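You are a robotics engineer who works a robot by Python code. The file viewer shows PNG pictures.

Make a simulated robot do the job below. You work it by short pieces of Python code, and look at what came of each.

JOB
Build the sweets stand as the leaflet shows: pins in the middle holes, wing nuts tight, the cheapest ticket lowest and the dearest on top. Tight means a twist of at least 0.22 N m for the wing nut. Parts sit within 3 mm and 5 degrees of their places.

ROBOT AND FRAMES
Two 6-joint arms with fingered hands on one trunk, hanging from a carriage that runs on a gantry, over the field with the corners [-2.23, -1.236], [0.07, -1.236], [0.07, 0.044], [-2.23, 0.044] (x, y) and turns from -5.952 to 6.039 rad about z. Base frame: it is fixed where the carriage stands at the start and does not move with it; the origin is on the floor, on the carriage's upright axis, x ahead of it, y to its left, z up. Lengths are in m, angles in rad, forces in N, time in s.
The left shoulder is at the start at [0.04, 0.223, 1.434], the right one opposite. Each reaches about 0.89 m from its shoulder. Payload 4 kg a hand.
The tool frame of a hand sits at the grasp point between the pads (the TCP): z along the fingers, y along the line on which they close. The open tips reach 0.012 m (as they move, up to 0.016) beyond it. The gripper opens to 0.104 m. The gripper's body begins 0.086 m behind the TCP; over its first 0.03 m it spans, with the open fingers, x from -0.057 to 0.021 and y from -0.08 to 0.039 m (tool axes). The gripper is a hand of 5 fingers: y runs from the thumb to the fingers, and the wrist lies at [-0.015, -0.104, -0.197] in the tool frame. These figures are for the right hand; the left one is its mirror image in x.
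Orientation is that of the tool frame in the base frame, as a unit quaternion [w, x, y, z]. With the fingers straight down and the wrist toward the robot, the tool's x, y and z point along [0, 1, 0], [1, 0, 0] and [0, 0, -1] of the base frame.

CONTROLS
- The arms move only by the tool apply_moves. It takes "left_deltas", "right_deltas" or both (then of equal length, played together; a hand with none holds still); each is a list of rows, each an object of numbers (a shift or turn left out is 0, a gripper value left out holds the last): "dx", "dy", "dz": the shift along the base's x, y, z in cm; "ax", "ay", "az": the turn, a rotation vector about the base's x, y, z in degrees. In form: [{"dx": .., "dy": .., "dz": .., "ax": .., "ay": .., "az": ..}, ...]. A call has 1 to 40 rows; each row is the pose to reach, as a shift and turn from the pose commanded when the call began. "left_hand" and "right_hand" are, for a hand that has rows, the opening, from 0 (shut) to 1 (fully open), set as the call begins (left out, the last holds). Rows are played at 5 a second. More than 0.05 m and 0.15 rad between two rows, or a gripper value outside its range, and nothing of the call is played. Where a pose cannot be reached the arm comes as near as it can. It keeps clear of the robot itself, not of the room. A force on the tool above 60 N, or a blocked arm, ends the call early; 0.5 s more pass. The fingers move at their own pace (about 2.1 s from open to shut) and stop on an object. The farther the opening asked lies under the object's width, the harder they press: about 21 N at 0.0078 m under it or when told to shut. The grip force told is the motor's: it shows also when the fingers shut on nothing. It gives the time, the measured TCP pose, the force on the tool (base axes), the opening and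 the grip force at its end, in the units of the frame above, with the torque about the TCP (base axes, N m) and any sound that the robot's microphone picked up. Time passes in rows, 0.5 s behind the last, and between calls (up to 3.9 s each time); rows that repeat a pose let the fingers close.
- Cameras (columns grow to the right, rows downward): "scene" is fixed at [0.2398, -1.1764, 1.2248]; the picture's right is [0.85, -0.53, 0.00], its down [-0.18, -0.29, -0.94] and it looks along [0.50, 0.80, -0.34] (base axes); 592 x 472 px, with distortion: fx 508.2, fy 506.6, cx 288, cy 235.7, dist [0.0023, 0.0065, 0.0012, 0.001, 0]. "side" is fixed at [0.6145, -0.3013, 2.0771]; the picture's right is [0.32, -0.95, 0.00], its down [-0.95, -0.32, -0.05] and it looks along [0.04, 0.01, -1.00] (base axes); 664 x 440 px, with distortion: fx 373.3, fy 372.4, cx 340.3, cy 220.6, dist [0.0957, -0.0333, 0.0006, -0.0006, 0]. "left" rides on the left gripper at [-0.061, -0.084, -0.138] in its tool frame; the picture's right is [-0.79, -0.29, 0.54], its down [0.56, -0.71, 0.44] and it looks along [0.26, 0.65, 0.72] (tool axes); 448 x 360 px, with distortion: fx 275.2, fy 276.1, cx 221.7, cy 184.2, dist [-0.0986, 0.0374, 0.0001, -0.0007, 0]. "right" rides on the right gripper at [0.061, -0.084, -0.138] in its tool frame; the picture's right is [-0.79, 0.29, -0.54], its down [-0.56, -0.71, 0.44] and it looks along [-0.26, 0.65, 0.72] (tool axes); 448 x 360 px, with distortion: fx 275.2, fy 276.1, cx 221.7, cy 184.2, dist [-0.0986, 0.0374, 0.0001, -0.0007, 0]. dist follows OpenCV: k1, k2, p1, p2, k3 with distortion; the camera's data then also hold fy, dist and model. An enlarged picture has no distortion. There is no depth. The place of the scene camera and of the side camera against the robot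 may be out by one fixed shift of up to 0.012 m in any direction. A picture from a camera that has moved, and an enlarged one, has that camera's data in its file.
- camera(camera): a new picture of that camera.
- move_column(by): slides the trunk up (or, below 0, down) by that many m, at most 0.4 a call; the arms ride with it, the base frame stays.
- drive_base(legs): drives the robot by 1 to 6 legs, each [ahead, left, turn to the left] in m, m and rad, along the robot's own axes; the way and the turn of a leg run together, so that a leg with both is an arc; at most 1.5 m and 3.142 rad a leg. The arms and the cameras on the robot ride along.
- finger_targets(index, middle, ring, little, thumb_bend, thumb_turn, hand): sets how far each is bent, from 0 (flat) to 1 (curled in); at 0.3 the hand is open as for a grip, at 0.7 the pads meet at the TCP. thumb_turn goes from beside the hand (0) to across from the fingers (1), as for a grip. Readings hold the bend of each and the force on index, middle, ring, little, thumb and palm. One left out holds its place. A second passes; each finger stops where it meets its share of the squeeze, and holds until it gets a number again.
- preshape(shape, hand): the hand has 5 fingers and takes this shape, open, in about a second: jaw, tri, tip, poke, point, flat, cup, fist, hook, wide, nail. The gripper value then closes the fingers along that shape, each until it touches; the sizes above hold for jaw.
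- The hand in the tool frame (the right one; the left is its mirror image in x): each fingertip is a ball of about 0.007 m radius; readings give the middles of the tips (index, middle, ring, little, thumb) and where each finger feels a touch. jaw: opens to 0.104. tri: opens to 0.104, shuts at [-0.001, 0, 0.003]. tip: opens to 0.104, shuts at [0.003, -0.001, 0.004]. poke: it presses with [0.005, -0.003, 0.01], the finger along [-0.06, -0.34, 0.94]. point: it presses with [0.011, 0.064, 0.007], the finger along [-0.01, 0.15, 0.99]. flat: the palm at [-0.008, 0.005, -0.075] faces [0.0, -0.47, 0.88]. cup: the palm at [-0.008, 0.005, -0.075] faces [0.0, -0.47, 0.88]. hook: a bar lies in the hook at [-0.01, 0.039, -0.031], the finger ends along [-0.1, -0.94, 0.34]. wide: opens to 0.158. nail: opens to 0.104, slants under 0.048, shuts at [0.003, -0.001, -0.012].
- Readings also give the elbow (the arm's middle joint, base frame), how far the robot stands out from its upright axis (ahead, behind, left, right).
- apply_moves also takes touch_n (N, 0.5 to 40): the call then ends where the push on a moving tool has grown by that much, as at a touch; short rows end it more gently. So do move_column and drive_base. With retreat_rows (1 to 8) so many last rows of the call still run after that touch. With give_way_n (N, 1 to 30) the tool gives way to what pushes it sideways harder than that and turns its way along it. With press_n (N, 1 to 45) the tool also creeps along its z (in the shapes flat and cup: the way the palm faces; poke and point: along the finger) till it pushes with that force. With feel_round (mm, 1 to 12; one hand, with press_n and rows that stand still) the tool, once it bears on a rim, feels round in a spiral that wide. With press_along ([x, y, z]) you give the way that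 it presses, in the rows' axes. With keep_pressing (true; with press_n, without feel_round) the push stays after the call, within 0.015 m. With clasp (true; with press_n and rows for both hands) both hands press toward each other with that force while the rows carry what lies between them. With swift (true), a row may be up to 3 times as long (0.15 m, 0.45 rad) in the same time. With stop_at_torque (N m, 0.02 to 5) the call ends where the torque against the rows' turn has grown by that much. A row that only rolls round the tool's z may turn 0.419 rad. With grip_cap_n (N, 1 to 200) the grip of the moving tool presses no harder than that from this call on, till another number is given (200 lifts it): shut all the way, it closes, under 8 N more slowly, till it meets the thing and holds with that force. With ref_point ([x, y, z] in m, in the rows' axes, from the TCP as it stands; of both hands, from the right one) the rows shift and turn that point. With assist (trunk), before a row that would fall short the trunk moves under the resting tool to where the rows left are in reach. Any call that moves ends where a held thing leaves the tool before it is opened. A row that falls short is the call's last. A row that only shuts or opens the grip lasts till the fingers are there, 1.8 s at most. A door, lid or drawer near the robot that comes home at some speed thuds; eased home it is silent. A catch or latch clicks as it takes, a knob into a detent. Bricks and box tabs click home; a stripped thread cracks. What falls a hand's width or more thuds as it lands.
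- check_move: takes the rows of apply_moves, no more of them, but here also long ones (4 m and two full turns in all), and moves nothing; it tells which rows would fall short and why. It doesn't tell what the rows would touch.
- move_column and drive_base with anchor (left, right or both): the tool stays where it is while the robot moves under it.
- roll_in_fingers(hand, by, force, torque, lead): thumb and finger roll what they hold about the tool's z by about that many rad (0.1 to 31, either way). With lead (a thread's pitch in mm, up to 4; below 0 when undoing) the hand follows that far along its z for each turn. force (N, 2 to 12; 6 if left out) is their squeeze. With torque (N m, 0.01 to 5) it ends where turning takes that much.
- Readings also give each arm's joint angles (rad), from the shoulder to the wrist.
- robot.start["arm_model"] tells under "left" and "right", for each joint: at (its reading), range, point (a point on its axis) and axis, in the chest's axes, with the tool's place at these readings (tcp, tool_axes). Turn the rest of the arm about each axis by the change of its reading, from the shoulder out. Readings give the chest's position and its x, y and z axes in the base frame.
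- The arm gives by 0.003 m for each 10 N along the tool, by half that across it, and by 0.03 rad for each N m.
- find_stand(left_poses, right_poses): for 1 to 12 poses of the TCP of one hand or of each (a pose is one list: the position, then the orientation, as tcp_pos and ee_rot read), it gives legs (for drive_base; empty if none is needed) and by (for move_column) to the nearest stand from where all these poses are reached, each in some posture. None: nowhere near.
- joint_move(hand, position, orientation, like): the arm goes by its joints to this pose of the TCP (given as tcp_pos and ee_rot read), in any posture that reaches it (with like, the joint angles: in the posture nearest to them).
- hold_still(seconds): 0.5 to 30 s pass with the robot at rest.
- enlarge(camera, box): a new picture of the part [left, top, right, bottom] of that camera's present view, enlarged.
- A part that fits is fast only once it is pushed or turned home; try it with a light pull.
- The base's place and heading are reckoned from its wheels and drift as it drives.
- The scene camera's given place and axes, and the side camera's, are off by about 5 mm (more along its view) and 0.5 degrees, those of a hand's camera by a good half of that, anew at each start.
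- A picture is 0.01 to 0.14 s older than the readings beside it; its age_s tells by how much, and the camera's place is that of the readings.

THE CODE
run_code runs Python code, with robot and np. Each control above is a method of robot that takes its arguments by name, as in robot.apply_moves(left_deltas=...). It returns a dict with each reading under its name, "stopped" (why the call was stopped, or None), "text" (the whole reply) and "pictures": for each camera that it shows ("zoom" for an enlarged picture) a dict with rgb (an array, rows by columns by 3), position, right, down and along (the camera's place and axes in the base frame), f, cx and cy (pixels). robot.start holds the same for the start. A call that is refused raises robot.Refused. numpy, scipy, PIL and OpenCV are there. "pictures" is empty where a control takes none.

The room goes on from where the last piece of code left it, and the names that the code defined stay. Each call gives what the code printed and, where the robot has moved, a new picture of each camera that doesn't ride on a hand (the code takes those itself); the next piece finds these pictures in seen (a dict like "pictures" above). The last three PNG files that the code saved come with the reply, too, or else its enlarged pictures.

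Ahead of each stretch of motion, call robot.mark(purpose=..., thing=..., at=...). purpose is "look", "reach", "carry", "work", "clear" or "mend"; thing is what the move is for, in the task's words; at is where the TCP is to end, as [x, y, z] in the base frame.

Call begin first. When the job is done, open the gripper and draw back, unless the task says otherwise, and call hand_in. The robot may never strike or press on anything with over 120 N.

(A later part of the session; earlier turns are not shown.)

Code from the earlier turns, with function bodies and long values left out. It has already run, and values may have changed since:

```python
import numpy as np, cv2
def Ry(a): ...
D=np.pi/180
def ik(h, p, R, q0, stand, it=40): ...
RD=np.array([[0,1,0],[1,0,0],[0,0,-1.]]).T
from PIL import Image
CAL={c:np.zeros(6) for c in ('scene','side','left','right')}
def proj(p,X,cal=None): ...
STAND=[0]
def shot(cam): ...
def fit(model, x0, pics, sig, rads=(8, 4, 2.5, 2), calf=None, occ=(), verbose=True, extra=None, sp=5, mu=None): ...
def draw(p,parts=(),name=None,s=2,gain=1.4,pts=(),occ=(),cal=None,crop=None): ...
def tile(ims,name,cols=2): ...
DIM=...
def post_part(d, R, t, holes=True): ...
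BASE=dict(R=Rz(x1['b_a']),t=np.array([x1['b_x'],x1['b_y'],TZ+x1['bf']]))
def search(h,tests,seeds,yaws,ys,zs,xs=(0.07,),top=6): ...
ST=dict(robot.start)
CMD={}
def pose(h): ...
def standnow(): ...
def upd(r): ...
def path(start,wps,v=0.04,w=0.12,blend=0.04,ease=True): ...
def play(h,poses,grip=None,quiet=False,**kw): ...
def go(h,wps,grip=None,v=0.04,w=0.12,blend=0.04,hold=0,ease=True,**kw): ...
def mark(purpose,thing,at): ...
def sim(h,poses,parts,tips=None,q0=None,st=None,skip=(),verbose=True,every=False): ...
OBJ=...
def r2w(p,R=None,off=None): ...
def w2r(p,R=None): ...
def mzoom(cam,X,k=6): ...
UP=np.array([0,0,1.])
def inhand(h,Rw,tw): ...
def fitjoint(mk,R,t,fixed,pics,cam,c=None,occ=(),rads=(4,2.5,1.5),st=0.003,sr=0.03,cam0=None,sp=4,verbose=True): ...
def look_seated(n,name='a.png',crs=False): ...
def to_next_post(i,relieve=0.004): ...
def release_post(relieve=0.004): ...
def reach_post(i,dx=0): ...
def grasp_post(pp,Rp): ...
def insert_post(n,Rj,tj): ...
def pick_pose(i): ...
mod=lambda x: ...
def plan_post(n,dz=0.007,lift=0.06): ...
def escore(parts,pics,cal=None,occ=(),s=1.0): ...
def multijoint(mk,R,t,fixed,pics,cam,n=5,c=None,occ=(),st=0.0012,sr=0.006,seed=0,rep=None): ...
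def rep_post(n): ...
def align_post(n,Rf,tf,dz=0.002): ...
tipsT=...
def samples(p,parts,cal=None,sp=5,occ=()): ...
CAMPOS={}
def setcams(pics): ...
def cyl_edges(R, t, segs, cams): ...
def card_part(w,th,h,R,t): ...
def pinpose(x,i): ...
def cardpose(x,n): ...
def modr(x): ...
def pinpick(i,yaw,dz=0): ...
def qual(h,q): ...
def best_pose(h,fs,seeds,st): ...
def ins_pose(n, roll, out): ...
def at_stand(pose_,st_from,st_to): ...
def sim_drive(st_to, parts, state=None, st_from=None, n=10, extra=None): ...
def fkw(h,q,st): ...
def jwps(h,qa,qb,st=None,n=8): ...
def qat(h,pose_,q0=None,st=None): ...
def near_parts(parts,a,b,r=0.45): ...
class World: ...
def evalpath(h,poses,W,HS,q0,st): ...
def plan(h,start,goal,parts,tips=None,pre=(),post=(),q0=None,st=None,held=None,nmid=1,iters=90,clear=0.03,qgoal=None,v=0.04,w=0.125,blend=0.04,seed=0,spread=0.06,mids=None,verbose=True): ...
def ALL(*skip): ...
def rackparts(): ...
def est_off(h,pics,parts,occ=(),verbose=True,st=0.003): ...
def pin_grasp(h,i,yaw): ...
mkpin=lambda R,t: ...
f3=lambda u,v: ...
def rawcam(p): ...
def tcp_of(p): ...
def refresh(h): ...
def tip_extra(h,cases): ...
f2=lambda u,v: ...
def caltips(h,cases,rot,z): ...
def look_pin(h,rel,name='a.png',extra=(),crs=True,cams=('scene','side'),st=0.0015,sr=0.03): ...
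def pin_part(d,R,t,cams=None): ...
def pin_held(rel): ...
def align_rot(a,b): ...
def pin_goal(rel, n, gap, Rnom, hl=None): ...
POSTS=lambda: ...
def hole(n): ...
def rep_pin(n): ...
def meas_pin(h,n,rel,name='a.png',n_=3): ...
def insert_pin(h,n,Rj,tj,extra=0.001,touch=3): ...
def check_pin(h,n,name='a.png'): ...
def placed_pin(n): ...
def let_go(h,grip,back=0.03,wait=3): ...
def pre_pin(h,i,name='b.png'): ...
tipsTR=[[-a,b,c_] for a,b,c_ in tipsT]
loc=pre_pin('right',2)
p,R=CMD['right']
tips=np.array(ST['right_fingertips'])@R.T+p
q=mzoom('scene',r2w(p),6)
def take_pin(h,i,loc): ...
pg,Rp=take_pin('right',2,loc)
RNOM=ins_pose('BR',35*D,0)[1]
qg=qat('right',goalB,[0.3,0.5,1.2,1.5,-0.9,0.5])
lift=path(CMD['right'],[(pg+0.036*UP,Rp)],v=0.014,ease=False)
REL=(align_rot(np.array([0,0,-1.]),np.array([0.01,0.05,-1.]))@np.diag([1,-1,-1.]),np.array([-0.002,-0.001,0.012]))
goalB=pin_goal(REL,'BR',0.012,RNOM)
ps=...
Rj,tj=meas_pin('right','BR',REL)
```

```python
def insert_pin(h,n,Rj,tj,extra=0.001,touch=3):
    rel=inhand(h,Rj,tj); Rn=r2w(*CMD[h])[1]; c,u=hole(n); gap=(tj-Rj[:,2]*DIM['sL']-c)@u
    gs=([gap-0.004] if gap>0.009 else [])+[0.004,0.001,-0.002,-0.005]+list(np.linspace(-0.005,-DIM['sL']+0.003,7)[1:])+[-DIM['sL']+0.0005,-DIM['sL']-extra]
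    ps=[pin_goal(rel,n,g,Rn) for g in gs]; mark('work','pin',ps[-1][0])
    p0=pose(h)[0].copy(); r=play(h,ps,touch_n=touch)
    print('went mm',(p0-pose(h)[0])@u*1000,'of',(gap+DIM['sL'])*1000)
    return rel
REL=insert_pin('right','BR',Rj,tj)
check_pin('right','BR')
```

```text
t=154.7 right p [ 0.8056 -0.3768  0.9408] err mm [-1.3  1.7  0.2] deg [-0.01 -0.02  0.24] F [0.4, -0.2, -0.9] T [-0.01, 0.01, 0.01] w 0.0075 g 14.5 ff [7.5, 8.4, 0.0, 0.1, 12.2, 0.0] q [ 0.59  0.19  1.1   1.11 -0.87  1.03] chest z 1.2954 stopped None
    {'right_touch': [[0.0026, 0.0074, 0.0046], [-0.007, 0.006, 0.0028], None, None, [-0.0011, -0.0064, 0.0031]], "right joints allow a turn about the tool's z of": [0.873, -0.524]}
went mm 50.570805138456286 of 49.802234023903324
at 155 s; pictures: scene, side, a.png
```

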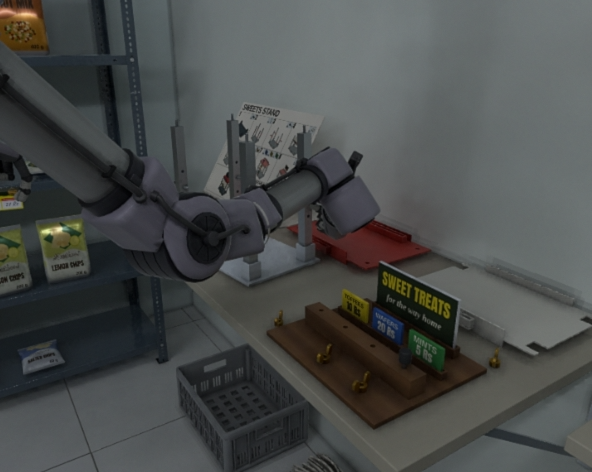

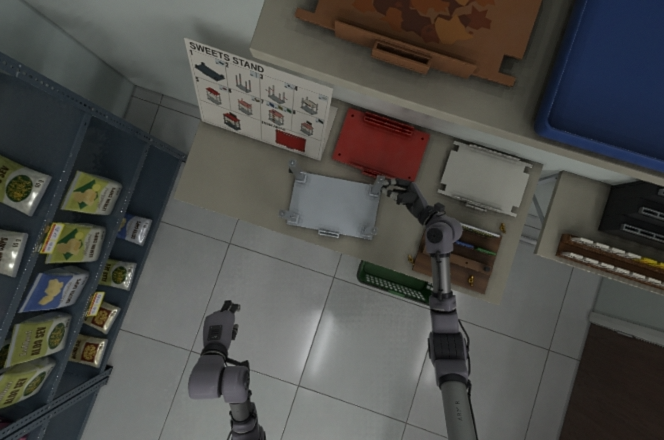

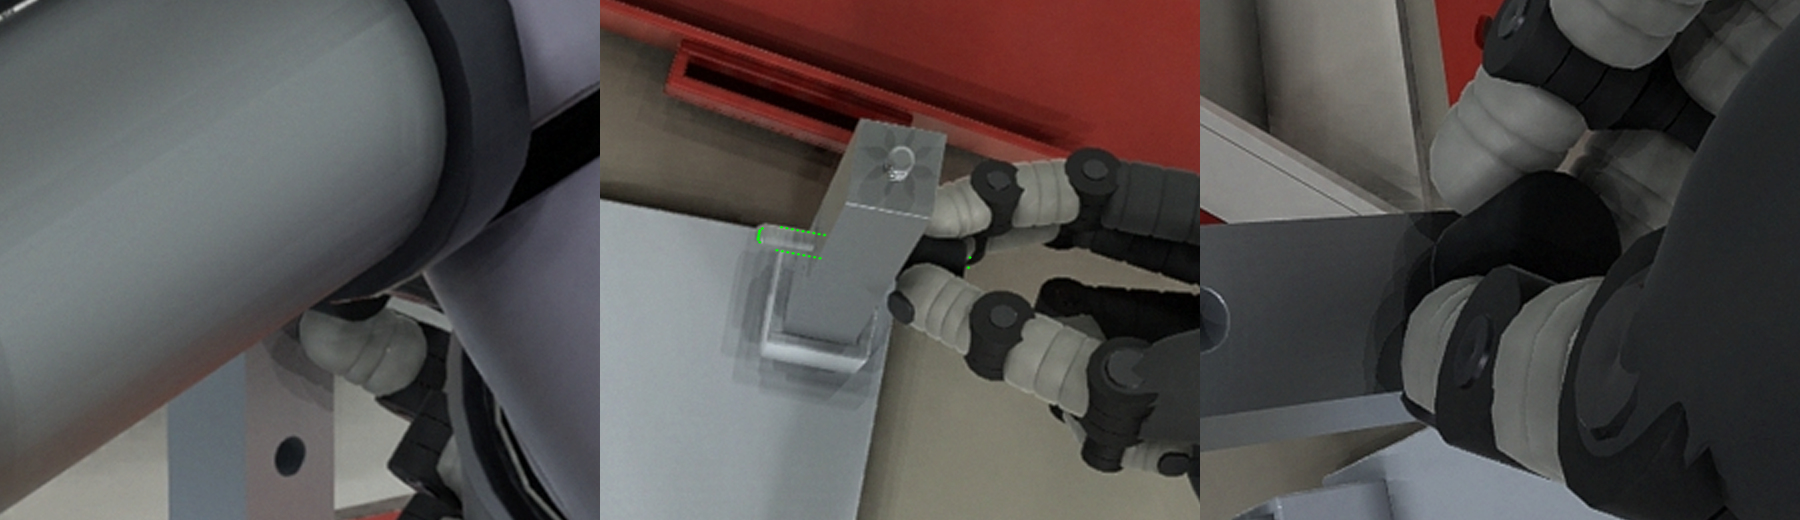

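```python
OBJ['pinBR']=placed_pin('BR')
rows0,st1=let_go('right',0.33)
pp,Rp=pin_grasp('right',3,-10*D); goal=(pp+0.016*UP,Rp); qb=qat('right',goal,[0,0.6,1.9,0.2,-1.3,0.7]); print(qb)
ps,qe=plan('right',st1,goal,ALL(),tipsTR,qgoal=qb,nmid=1,post=[(pp+0.055*UP+[0,0.005,0],Rp)],iters=80)
if ps is not None:
    mark('clear','pin',st1[0]); r=play('right',rows0,grip=0.33)
    mark('reach','pin',pp); r=play('right',ps)
    loc=pre_pin('right',3)
    check_pin('right','BR','c.png')
```

```text
[-0.2179  0.7501  1.9429  0.2058 -1.2398  0.9785]
plan cost 0.80 rows 16 qual 0.059 dq 0.14 tight 6 (0.030510041930464075, 'sign', 'finger') min 0.0121 q [-0.22  0.75  1.94  0.21 -1.24  0.98] mid [array([ 0.721, -0.528,  0.93 ])]
t=157.4 right p [ 0.8094 -0.4066  0.9409] err mm [-0.4  1.7 -0.2] deg [-0.01 -0.02  0.24] F [-1.1, -0.5, 0.3] T [0.02, -0.06, -0.01] w 0.0363 g 0.1 ff [0.0, 0.0, 0.0, 0.0, 0.0, 0.0] q [ 0.57  0.26  1.13  1.17 -0.89  1.02] chest z 1.2954 stopped None
    {"right joints allow a turn about the tool's z of": [0.873, -0.524]}
t=161.1 right p [ 0.6724 -0.7728  0.8729] err mm [-0.6  3.7  0.4] deg [-0.06  0.25  0.03] F [0.0, 0.0, 0.6] T [-0.02, 0.02, -0.01] w 0.0363 g 0.0 ff [0.2, 0.1, 0.0, 0.1, 0.0, 0.0] q [-0.21  0.74  1.95  0.2  -1.25  0.97] chest z 1.2955 stopped None
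    {"right joints allow a turn about the tool's z of": [1.222, -2.443]}
pin in tool frame [-0.0034 -0.0007  0.0284] shift {'x': np.float64(-0.0013107895122326607), 'y': np.float64(0.0005666262831492237)}
at 161 s; pictures: scene, side, b.png, c.png
```

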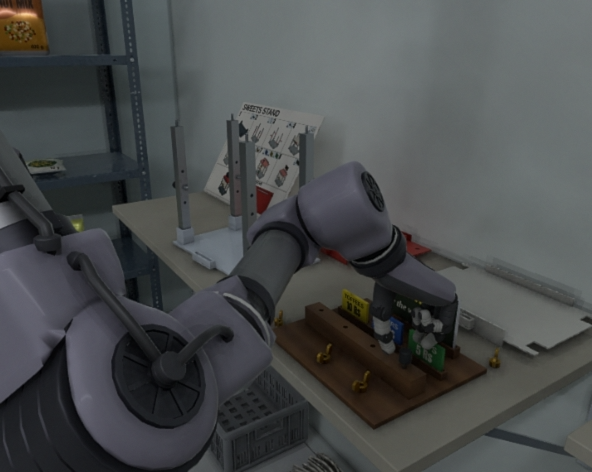

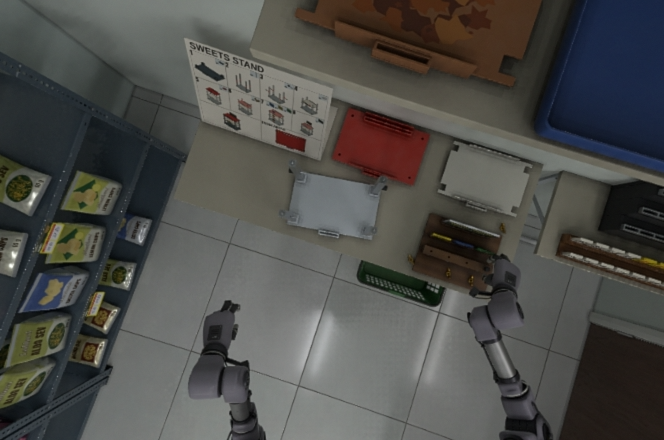

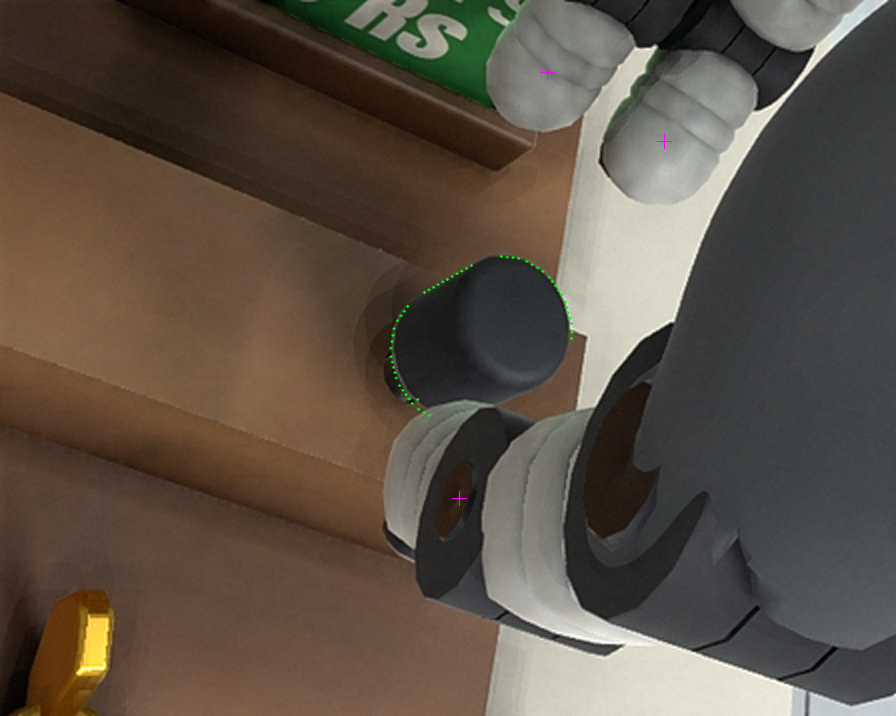

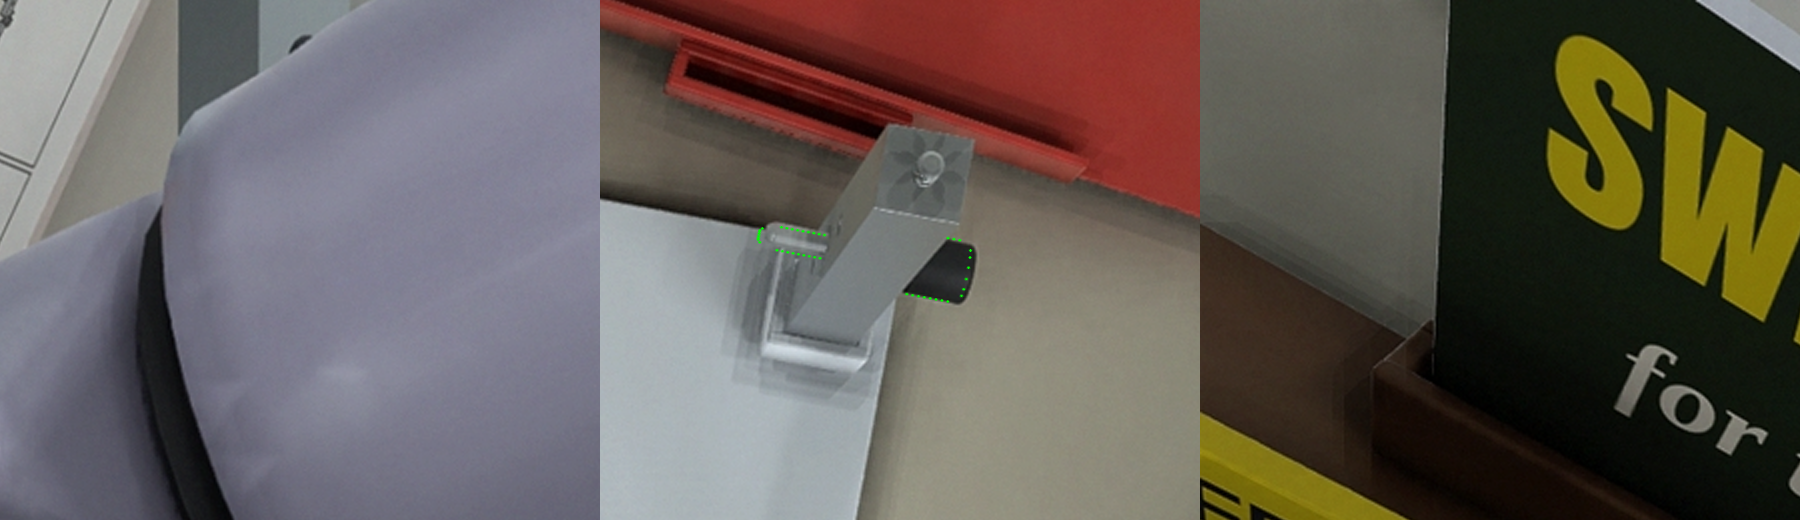

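```python
pg,Rp=take_pin('right',3,loc+[0.0005,0,0])
del OBJ['pin3']
REL=(align_rot(np.array([0,0,-1.]),np.array([0.01,0.05,-1.]))@np.diag([1,-1,-1.]),np.array([0.0,-0.001,0.012]))
RNOM=ins_pose('FR',35*D,0)[1]
goalB=pin_goal(REL,'FR',0.010,RNOM); qg=qat('right',goalB,[0.1,0.5,1.7,1.2,-0.9,1.0]); print(qg,qual('right',qg))
lift=path(CMD['right'],[(pg+0.036*UP,Rp)],v=0.014,ease=False)
ps,qe=plan('right',lift[-1],goalB,ALL(),held=pin_held(REL),pre=[(pg+[0,0.005,0.06],Rp)],nmid=1,post=[pin_goal(REL,'FR',0.035,RNOM)],qgoal=qg,v=0.035)
if ps is not None and min(ST['right_finger forces'][:2])>1.5:
    mark('carry','pin',pin_goal(REL,'FR',-DIM['sL'],RNOM)[0])
    r=play('right',lift+ps)
    Rj,tj=meas_pin('right','FR',REL)
```

```text
t=162.2 right p [ 0.6728 -0.7766  0.8556] err mm [-0.1  2.5 -0.9] deg [ 0.01  0.16 -0.06] F [0.4, 0.3, -0.4] T [-0.02, 0.02, 0.01] w 0.0363 g 0.0 ff [0.0, 0.0, 0.0, 0.1, 0.0, 0.0] q [-0.22  0.71  1.91  0.18 -1.21  0.96] chest z 1.2954 stopped None
    {"right joints allow a turn about the tool's z of": [1.396, -2.443]}
t=164.7 right p [ 0.6729 -0.7766  0.8559] err mm [ 0.   2.5 -0.6] deg [ 0.01  0.16 -0.06] F [1.1, -0.2, 0.2] T [0.02, -0.02, -0.01] w 0.0062 g 11.0 ff [7.5, 4.2, 0.1, 0.1, 9.5, 0.0] q [-0.22  0.71  1.91  0.18 -1.21  0.96] chest z 1.2954 stopped None
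    {'left_mean force': [0.05, -0.08, -0.05], 'right_mean force': [-0.11, 0.01, 0.01], 'right_touch': [[0.0056, 0.0048, 0.0039], [-0.0051, 0.0024, 0.0038], None, None, [0.0005, -0.0095, 0.0031]], "right joints allow a turn about the tool's z of": [1.396, -2.443]}
[ 0.0734  0.2796  1.7935  0.9904 -0.8472  1.3436] 0.08127371694411015
plan cost 0.69 rows 16 qual 0.054 dq 0.15 tight 15 (0.0066493747058799626, 'PFR', 'held') min 0.0066 q [ 0.07  0.28  1.79  0.99 -0.85  1.34] mid [array([ 0.681, -0.606,  0.916])]
t=169.0 right p [ 0.6752 -0.4439  0.9359] err mm [ 1.1  1.5 -1. ] deg [ 0.   -0.34  0.17] F [-0.1, -0.1, 0.5] T [-0.04, 0.03, -0.02] w 0.0046 g 13.8 ff [10.8, 4.3, 0.0, 0.1, 12.4, 0.0] q [ 0.07  0.28  1.79  0.99 -0.85  1.34] chest z 1.2954 stopped None
    {'right_touch': [[0.0051, 0.0061, 0.0044], [-0.005, 0.0019, 0.0035], None, None, [-0.0002, -0.0089, 0.0029]], "right joints allow a turn about the tool's z of": [2.094, -0.524]}
1557.0 ('tip mm', array([  1.03, -10.11,   0.29]), 'axis deg x,z', array([-0.01, -0.11]))
1557.0 ('tip mm', array([  1.02, -10.1 ,   0.3 ]), 'axis deg x,z', array([ 0.01, -0.13]))
1557.7 ('tip mm', array([  1.03, -10.11,   0.28]), 'axis deg x,z', array([-0.01, -0.07]))
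at 169 s; pictures: scene, side, a.png
```

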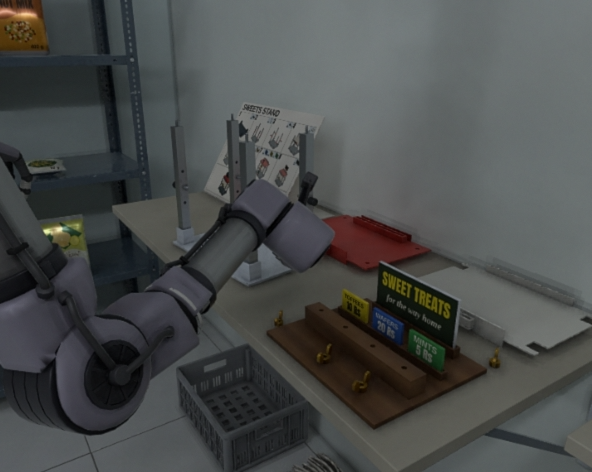

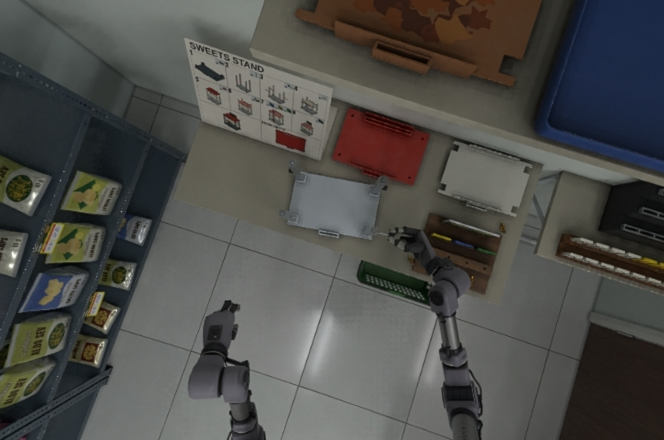

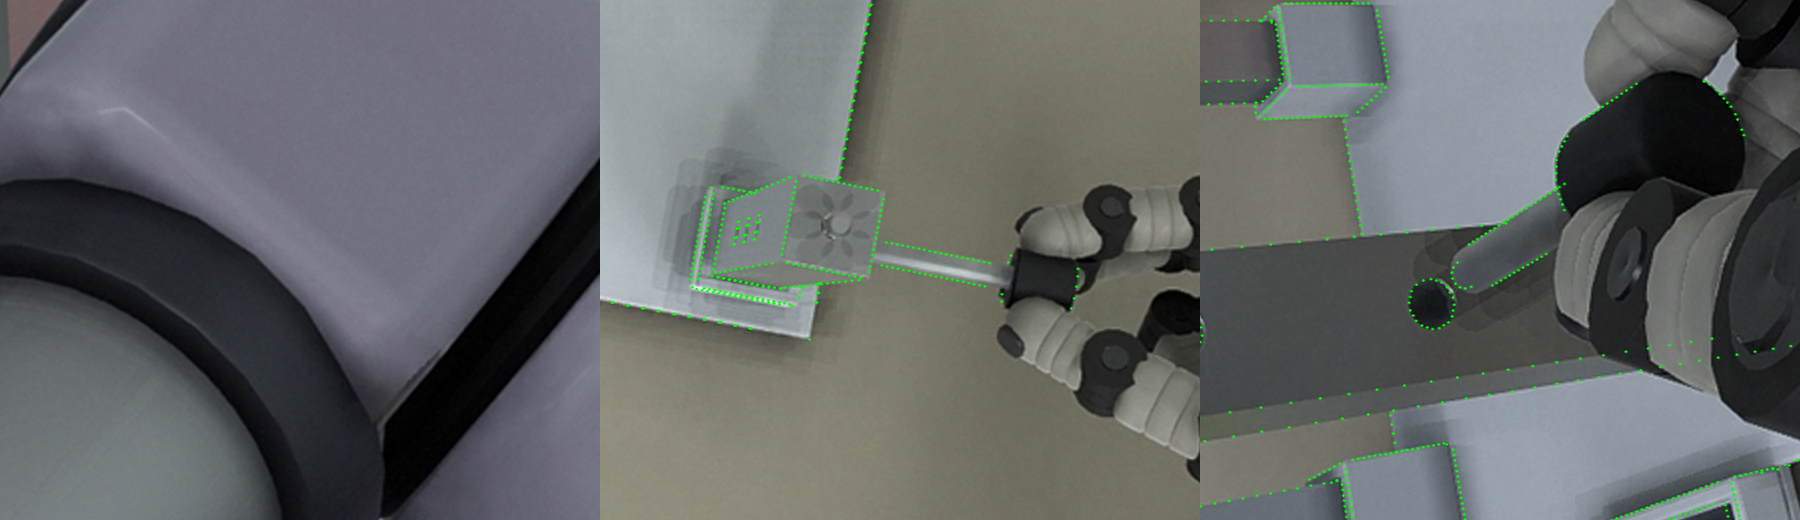

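```python
def insert_pin(h,n,Rj,tj,extra=0.004,touch=3):
    rel=inhand(h,Rj,tj); Rn=r2w(*CMD[h])[1]; c,u=hole(n); gap=(tj-Rj[:,2]*DIM['sL']-c)@u
    gs=([gap-0.004] if gap>0.009 else [])+[0.004,0.001,-0.002,-0.005]+list(np.linspace(-0.005,-DIM['sL']+0.003,7)[1:])+[-DIM['sL'],-DIM['sL']-extra/2,-DIM['sL']-extra]
    ps=[pin_goal(rel,n,g,Rn) for g in gs]; mark('work','pin',ps[-1][0])
    p0=pose(h)[0].copy(); r=play(h,ps,touch_n=touch)
    print('went mm',(p0-pose(h)[0])@u*1000,'of',(gap+DIM['sL'])*1000)
    return rel
REL=insert_pin('right','FR',Rj,tj)
check_pin('right','FR')
```

```text
t=172.3 right p [ 0.6661 -0.3945  0.9345] err mm [-0.8  0.1 -2.1] deg [-0.04 -0.23  0.19] F [0.7, -2.0, 0.3] T [-0.02, -0.03, 0.05] w 0.0049 g 13.7 ff [11.3, 6.2, 0.1, 0.0, 13.1, 0.0] q [ 0.13  0.11  1.76  0.84 -0.9   1.32] chest z 1.2954 stopped None
    {'right_touch': [[0.0057, 0.0053, 0.0035], [-0.0077, 0.0016, 0.006], None, None, [-0.0001, -0.0096, 0.0027]], "right joints allow a turn about the tool's z of": [2.269, -0.698]}
went mm 50.136647061742764 of 47.31303566356189
at 172 s; pictures: scene, side, a.png
```

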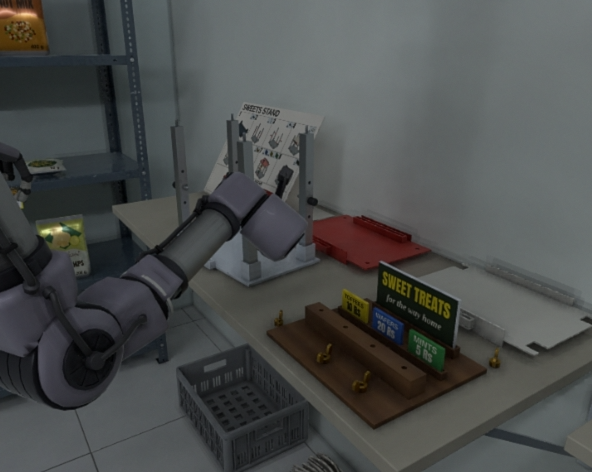

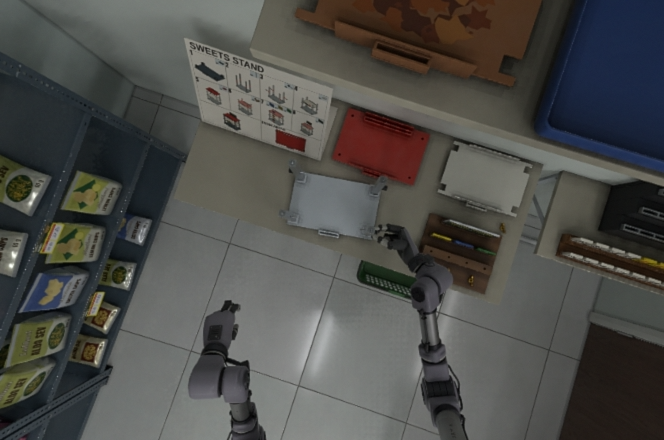

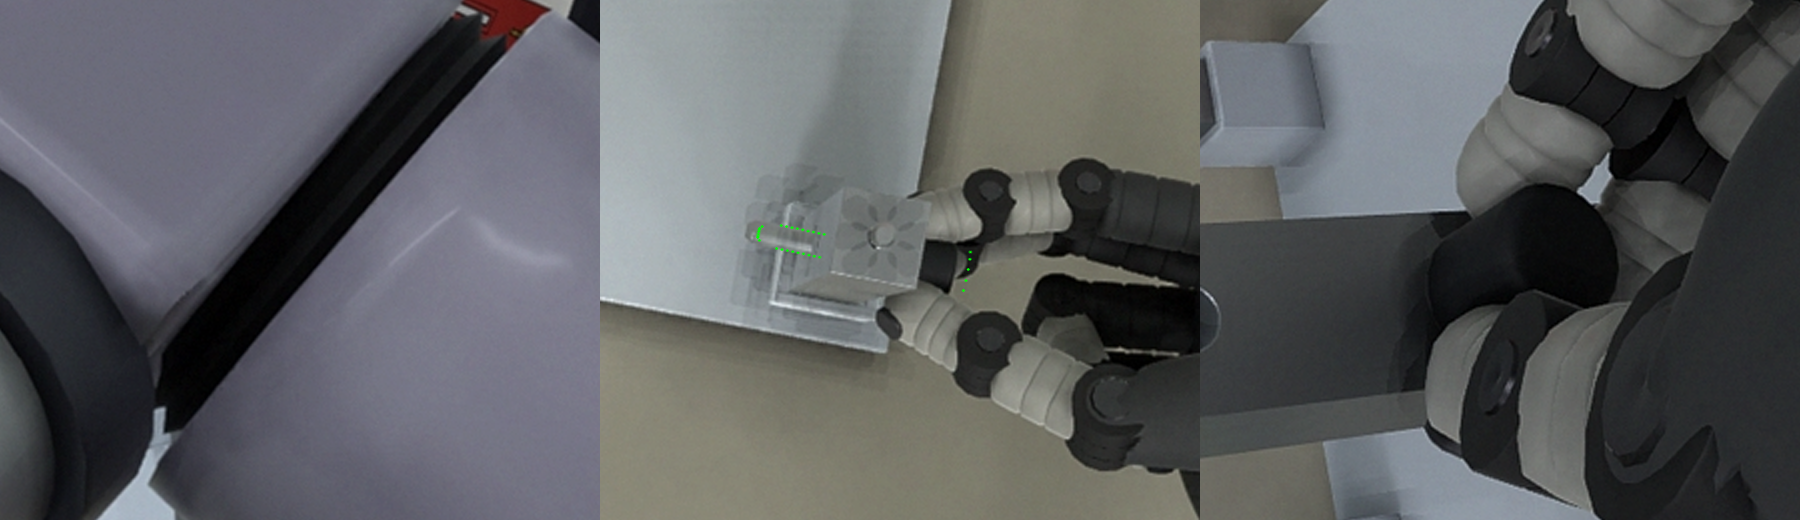

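```python
def pin_gap(n,name=None,extra=()):
    c,u=hole(n); CAMPOS.clear(); pics=[mzoom('scene',c,6),mzoom('side',c,6)]+list(extra); setcams(pics)
    occ=[v for k,v in OBJ.items() if not k.startswith('pin')]; best=None
    mk=lambda x:[pin_part(DIM,align_rot(UP,u),c+u*x['g']+np.array([x['x'],0,x['z']]))]
    for g0 in (0,0.001,0.002,0.003):
        x=fit(mk,dict(g=g0,x=0.,z=-0.0003),pics,dict(g=0.003,x=0.0003,z=0.0003),rads=(2.5,1.5),occ=occ,verbose=False,sp=2)
        sc=escore(mk(x),pics,None,occ)
        if best is None or sc>best[0]: best=(sc,x)
    x=best[1]; print(n,'gap mm %.2f'%(x['g']*1000),'x,z',round(x['x']*1000,2),round(x['z']*1000,2)); cr=[]
    for q in pics[:2]:
        im=draw(q,mk(x),s=3,gain=1.8,occ=occ); u_,v_=(proj(q,c)*3).astype(int); l=int(np.clip(u_-240,0,im.shape[1]-480)); t_=int(np.clip(v_-150,0,im.shape[0]-300)); cr.append(im[t_:t_+300,l:l+480])
    return cr
for n in ('BL','FL','BR'): OBJ['P'+n]=post_part(DIM,*look_seated(n,None))
tile(pin_gap('BL')+pin_gap('FL')+pin_gap('BR'),'a.png',2)
```

```text
BL tilt [-0.07  0.09 -0.45] foot mm [-0.02  0.3   0.53] top mm [0.37 0.64 0.53]
FL tilt [-0.24  0.13 -0.52] foot mm [-0.12  0.16  0.5 ] top mm [0.49 1.27 0.5 ]
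BR tilt [-0.04  0.05 -0.28] foot mm [-0.03 -0.13  0.57] top mm [0.21 0.07 0.57]
BL gap mm -0.33 x,z -0.06 -0.31
FL gap mm 1.63 x,z 0.07 -0.3
BR gap mm 1.44 x,z -0.17 -0.73
at 172 s; pictures: a.png
```

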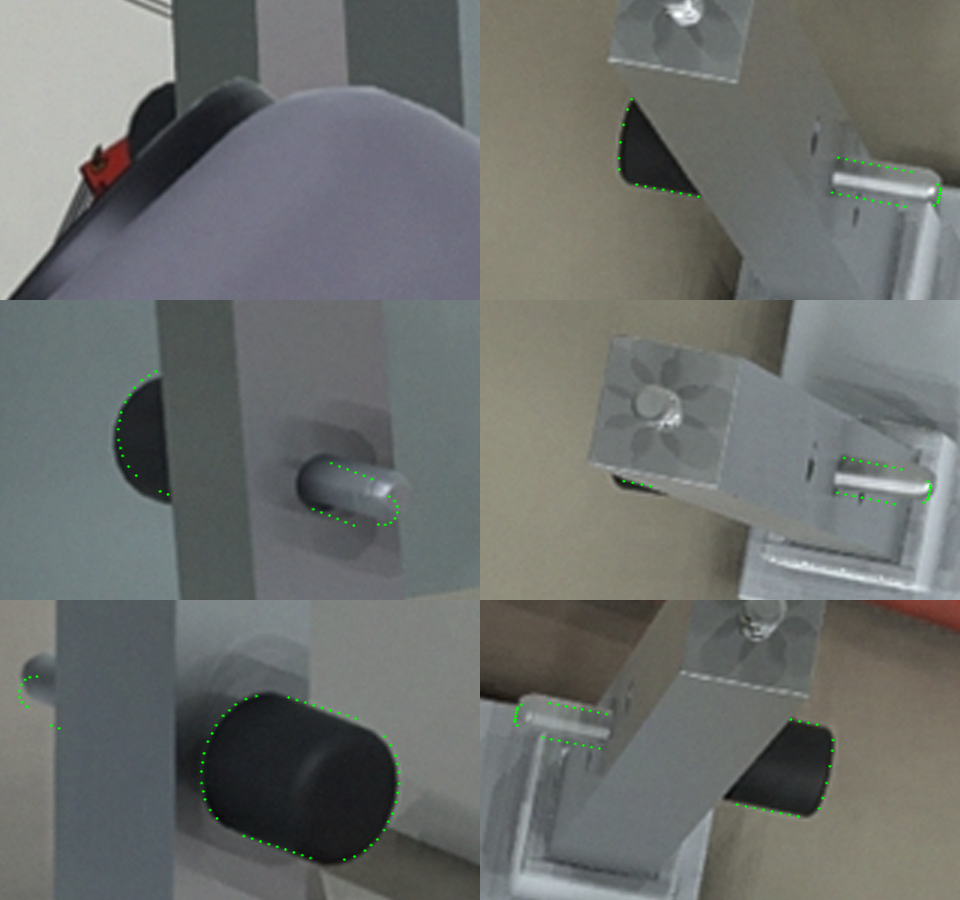

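```python
OBJ['pinFR']=placed_pin('FR')
def shelf_grasp(P,pitch,z=0.0118):
    # P: shelf part; pinch across holder and front flange
    X=DIM['wx']; c=P.t+P.R@np.array([-X-DIM['hd']/2+DIM['ft']/2+0.001,0.0015,z])
    return c,P.R@Ry(-pitch)@RD
tipsC=[[0.007,0.012,0.0036],[-0.0096,0.012,0.0038],[-0.0279,-0.0063,-0.0658],[-0.0418,-0.009,-0.0698],[0.0004,-0.0145,0.0032]]
for pit in (0,6,12,16):
    g=shelf_grasp(OBJ['white'],pit*D); q,e=ik('right',*g,[0.7,0.3,1,0.1,-1,0.3],standnow())
    print(pit,g[0],g[1][:,2],q.round(2),round(e,4),round(qual('right',q),3)); sim('right',[g],ALL('white','table'),tipsTR,q)
WG=shelf_grasp(OBJ['white'],12*D)
relW=(WG[1].T@OBJ['white'].R,WG[1].T@(OBJ['white'].t-WG[0]))
def place_pose(rel,z):
    R=BASE['R']@rel[0].T; return np.array([*BASE['t'][:2],z])-R@rel[1],R
for st in [standnow(),(0.065,-0.2,0.1,1.295),(0.065,-0.1,0.0,1.295),(0.065,-0.05,0.1,1.295),(0.065,-0.1,0.1,1.4)]:
    print(np.round(st,2),[ (lambda qe:(round(qual('right',qe[0]),3) if qe[1]<1e-3 else None))(ik('right',*place_pose(relW,z),[0.3,0.1,2,0,-1.6,0],st)) for z in (1.115,1.07,1.0,0.94)])
```

```text
0 [ 0.8668 -0.6986  0.8238] [ 0.  0. -1.] [ 0.61  0.38  0.88  0.12 -0.91  0.31] 0.0 0.078
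{'n': 1, 'err': np.float64(0.0), 'margin': np.float64(0.78), 'sigma': np.float64(0.078), 'dq': 0, 'clear': (0, 0.0342, 'sign', 'wrist'), 'q': array([ 0.61,  0.38,  0.88,  0.12, -0.91,  0.31])}
6 [ 0.8668 -0.6986  0.8238] [ 0.1045  0.0002 -0.9945] [ 0.53  0.37  0.97  0.07 -0.82  0.37] 0.0 0.092
{'n': 1, 'err': np.float64(0.0), 'margin': np.float64(0.78), 'sigma': np.float64(0.092), 'dq': 0, 'clear': (0, 0.0237, 'sign', 'wrist'), 'q': array([ 0.53,  0.37,  0.97,  0.07, -0.82,  0.37])}
12 [ 0.8668 -0.6986  0.8238] [ 0.2079  0.0004 -0.9781] [ 0.45  0.37  1.03 -0.01 -0.71  0.45] 0.0 0.088
{'n': 1, 'err': np.float64(0.0), 'margin': np.float64(0.77), 'sigma': np.float64(0.088), 'dq': 0, 'clear': (0, 0.0144, 'sign', 'wrist'), 'q': array([ 0.45,  0.37,  1.03, -0.01, -0.71,  0.45])}
16 [ 0.8668 -0.6986  0.8238] [ 0.2756  0.0005 -0.9613] [ 0.41  0.36  1.05 -0.08 -0.63  0.52] 0.0001 0.078
{'n': 1, 'err': np.float64(0.0001), 'margin': np.float64(0.77), 'sigma': np.float64(0.078), 'dq': 0, 'clear': (0, 0.0085, 'sign', 'wrist'), 'q': array([ 0.41,  0.36,  1.05, -0.08, -0.63,  0.52])}
[ 0.06 -0.52  0.48  1.3 ] [None, None, None, None]
[ 0.06 -0.2   0.1   1.3 ] [None, None, None, None]
[ 0.06 -0.1   0.    1.3 ] [None, None, np.float64(0.003), np.float64(0.009)]
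[ 0.06 -0.05  0.1   1.3 ] [np.float64(0.018), np.float64(0.045), np.float64(0.075), np.float64(0.078)]
[ 0.06 -0.1   0.1   1.4 ] [np.float64(0.031), np.float64(0.034), np.float64(0.04), np.float64(0.046)]
at 172 s; pictures: none, as the robot has not moved
```

```python
tests=[place_pose(relW,z) for z in (1.115,1.0,0.94)]
res=search('right',tests,[[0.3,0.1,2,0,-1.6,0]]*3,(-0.2,0,0.2,0.4),(-0.3,-0.2,-0.1,0.0),(1.295,1.36,1.43),xs=(0.065,0.0,-0.08),top=12)
rows0,st1=let_go('right',0.33)
pp,Rp=w2r(*WG); goal=(pp+0.028*UP,Rp); qb=qat('right',goal,[0.45,0.37,1.03,0,-0.7,0.45]); print(qb)
ps,qe=plan('right',st1,goal,ALL(),tipsTR,qgoal=qb,nmid=1,post=[(pp+0.075*UP+[0,0.01,0],Rp)],iters=100)
```

```text
[ 0.112  0.112  0.559 -0.992  0.28   1.457  1.717 -0.08   0.     0.2    1.36 ]
[ 0.102  0.102  0.676 -0.824  0.276  1.438  1.827 -0.08  -0.1    0.4    1.43 ]
[ 0.096  0.096  0.646 -0.788  0.245  1.26   1.649 -0.08   0.     0.2    1.43 ]
[ 0.093  0.093  0.489 -1.034  0.324  1.631  1.9   -0.08  -0.1    0.4    1.36 ]
[ 0.093  0.093  0.532 -0.86   0.271  1.604  1.981  0.     0.     0.2    1.43 ]
[ 0.091  0.114  0.456 -1.046  0.054  1.53   1.784 -0.08  -0.2    0.4    1.36 ]
[ 0.09   0.096  0.449 -0.828  0.048  1.335  1.719 -0.08  -0.2    0.4    1.43 ]
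[ 0.088  0.115  0.438 -1.008  0.036  1.43   1.682 -0.08  -0.1    0.2    1.36 ]
[ 0.087  0.096  0.434 -0.791  0.032  1.233  1.618 -0.08  -0.1    0.2    1.43 ]
[ 0.085  0.096  0.423 -0.946  0.022  1.68   2.036  0.065  0.     0.     1.43 ]
[ 0.084  0.109  0.421 -1.095  0.02   1.605  1.847  0.     0.     0.     1.36 ]
[ 0.084  0.108  0.419 -0.886  0.018  1.425  1.784  0.     0.     0.     1.43 ]
[ 0.4367  0.3837  1.1452  0.0102 -0.8087  0.4518]
plan cost 0.77 rows 17 qual 0.086 dq 0.13 tight 11 (0.030046059573288417, 'sign', 'tip') min 0.0177 q [ 0.44  0.38  1.15  0.01 -0.81  0.45] mid [array([ 0.798, -0.572,  0.968])]
at 172 s; pictures: none, as the robot has not moved
```

```python
import inspect
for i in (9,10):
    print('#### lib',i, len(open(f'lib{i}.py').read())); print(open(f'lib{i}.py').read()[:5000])
print(DIM); print(CAL); print(STAND, standnow()); print(WG, relW)
```

```text
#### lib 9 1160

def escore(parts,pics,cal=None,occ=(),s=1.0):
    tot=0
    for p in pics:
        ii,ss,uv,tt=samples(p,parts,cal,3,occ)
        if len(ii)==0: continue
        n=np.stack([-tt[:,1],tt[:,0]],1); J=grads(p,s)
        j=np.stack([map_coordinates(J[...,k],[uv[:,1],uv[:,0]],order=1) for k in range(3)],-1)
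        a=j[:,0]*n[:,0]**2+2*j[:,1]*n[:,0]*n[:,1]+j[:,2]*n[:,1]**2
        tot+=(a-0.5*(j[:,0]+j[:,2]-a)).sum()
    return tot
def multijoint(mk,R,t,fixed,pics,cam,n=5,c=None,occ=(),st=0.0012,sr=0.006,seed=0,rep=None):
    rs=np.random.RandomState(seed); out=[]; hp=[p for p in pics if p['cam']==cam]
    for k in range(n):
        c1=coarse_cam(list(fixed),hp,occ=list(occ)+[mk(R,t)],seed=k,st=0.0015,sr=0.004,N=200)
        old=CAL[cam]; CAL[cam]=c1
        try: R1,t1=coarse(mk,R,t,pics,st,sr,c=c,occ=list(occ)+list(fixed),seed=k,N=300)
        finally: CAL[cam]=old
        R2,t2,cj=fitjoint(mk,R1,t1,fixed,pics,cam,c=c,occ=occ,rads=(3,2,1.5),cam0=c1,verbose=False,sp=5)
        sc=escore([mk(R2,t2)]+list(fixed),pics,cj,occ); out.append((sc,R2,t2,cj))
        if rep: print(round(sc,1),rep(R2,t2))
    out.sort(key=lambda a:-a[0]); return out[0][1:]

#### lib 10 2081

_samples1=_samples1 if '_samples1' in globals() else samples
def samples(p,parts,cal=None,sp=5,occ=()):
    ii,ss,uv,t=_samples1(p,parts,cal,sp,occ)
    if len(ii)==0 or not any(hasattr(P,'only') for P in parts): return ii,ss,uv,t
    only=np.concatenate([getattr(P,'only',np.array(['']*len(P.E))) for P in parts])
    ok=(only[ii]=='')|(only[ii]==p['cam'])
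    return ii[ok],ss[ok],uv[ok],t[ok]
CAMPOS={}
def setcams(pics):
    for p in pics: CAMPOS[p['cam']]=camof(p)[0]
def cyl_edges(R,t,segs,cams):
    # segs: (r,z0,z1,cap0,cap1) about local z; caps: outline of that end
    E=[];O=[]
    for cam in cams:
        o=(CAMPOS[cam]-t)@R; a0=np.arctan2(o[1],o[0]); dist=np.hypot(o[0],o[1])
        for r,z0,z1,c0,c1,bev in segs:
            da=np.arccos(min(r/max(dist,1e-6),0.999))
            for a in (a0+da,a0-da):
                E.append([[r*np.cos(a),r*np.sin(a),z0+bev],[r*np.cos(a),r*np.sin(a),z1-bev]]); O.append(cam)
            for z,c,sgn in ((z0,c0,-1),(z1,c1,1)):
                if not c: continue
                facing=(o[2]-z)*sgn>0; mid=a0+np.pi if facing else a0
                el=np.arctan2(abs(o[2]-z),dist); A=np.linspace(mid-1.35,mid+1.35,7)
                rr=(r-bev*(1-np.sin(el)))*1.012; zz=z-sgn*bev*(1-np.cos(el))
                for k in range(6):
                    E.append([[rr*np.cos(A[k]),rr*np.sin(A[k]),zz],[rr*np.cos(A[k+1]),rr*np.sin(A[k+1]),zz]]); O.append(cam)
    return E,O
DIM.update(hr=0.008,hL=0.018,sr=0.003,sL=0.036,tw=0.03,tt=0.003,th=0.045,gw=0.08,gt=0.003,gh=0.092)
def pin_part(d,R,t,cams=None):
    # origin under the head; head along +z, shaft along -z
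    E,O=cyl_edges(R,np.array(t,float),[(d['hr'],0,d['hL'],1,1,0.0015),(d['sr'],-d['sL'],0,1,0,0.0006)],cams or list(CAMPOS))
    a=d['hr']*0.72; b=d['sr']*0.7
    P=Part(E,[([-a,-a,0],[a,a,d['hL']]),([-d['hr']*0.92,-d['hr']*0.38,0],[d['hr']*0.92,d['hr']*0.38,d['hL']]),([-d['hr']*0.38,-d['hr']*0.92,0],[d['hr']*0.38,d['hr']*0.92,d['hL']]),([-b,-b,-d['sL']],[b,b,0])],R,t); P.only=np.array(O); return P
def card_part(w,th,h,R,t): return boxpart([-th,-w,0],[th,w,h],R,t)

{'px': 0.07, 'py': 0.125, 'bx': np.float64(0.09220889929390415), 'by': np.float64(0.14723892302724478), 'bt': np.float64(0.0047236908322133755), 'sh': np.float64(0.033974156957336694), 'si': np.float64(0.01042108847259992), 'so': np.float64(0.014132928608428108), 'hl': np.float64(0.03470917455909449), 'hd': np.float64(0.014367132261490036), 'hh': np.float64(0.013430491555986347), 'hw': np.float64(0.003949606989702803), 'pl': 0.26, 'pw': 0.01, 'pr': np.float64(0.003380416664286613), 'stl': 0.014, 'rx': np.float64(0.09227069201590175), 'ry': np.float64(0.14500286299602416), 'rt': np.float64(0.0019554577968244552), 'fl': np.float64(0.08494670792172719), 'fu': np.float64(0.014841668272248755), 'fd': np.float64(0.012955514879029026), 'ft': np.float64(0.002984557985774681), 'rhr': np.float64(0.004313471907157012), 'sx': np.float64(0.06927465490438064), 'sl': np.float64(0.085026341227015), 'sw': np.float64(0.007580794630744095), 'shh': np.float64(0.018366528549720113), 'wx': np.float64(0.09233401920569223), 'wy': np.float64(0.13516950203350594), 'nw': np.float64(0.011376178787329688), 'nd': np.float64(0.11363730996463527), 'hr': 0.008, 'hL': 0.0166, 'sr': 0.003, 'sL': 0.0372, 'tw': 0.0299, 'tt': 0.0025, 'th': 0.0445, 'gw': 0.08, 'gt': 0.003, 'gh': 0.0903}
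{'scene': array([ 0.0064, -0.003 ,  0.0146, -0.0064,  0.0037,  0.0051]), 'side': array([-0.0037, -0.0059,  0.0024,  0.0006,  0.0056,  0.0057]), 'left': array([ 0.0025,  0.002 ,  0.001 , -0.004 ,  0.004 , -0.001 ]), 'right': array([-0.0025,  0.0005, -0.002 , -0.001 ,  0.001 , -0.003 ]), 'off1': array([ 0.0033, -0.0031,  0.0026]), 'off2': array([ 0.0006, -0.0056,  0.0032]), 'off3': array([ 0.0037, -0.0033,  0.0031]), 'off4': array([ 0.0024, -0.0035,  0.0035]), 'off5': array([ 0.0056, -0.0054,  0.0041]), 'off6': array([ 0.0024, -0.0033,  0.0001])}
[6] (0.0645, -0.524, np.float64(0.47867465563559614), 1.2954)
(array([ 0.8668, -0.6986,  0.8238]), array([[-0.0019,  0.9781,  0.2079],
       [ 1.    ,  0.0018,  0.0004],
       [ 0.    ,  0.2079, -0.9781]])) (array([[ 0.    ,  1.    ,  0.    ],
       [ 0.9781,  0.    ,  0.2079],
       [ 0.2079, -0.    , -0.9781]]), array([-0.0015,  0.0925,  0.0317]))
at 172 s; pictures: none, as the robot has not moved
```

```python
a=shot('scene'); b=shot('side')
Image.fromarray(cv2.resize(a['rgb'],None,fx=2,fy=2,interpolation=cv2.INTER_CUBIC)).save('a.png')
Image.fromarray(cv2.resize(b['rgb'],None,fx=2,fy=2,interpolation=cv2.INTER_CUBIC)).save('b.png')
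print(CMD['right'], st1)
print([p.round(3) for p,R in rows0]); print([p.round(3) for p,R in ps]); print(pp,Rp)
o=sim('right',rows0+ps,ALL('pinFR'),tips=tipsTR if 'tipsTR' in globals() else None)
print(tipsT,tipsTR,tipsC)
```

```text
(array([ 0.6669, -0.3946,  0.9366]), array([[ 0.5702,  0.8182, -0.0735],
       [ 0.0612,  0.0469,  0.997 ],
       [ 0.8192, -0.573 , -0.0233]])) (array([ 0.6691, -0.4245,  0.9373]), array([[ 0.5702,  0.8182, -0.0735],
       [ 0.0612,  0.0469,  0.997 ],
       [ 0.8192, -0.573 , -0.0233]]))
[array([ 0.667, -0.395,  0.937]), array([ 0.667, -0.395,  0.937]), array([ 0.667, -0.395,  0.937]), array([ 0.668, -0.403,  0.937]), array([ 0.668, -0.412,  0.937]), array([ 0.669, -0.424,  0.937])]
[array([ 0.679, -0.436,  0.94 ]), array([ 0.699, -0.458,  0.944]), array([ 0.724, -0.487,  0.95 ]), array([ 0.75 , -0.516,  0.956]), array([ 0.776, -0.546,  0.962]), array([ 0.797, -0.571,  0.964]), array([ 0.807, -0.586,  0.959]), array([ 0.814, -0.598,  0.951]), array([ 0.821, -0.61 ,  0.944]), array([ 0.828, -0.622,  0.937]), array([ 0.835, -0.634,  0.93 ]), array([ 0.842, -0.646,  0.923]), array([ 0.848, -0.658,  0.915]), array([ 0.855, -0.67 ,  0.908]), array([ 0.862, -0.683,  0.895]), array([ 0.864, -0.692,  0.867]), array([ 0.864, -0.695,  0.852])]
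[ 0.8644 -0.6953  0.8238] [[-0.0018  0.9781  0.2079]
 [ 1.      0.0017  0.0004]
 [ 0.      0.2079 -0.9781]]
{'n': 23, 'err': np.float64(0.0), 'margin': np.float64(0.52), 'sigma': np.float64(0.085), 'dq': np.float64(0.1), 'clear': (0, -0.0034, 'PFR', 'tip'), 'q': array([ 0.44,  0.38,  1.15,  0.01, -0.81,  0.45])}
[[-0.0081, 0.0258, 0.0042], [0.0104, 0.0259, 0.0034], [0.0258, -0.0076, -0.0548], [0.0419, -0.0104, -0.0617], [0.0, -0.0274, 0.0029]] [[0.0081, 0.0258, 0.0042], [-0.0104, 0.0259, 0.0034], [-0.0258, -0.0076, -0.0548], [-0.0419, -0.0104, -0.0617], [-0.0, -0.0274, 0.0029]] [[0.007, 0.012, 0.0036], [-0.0096, 0.012, 0.0038], [-0.0279, -0.0063, -0.0658], [-0.0418, -0.009, -0.0698], [0.0004, -0.0145, 0.0032]]
at 172 s; pictures: a.png, b.png
```

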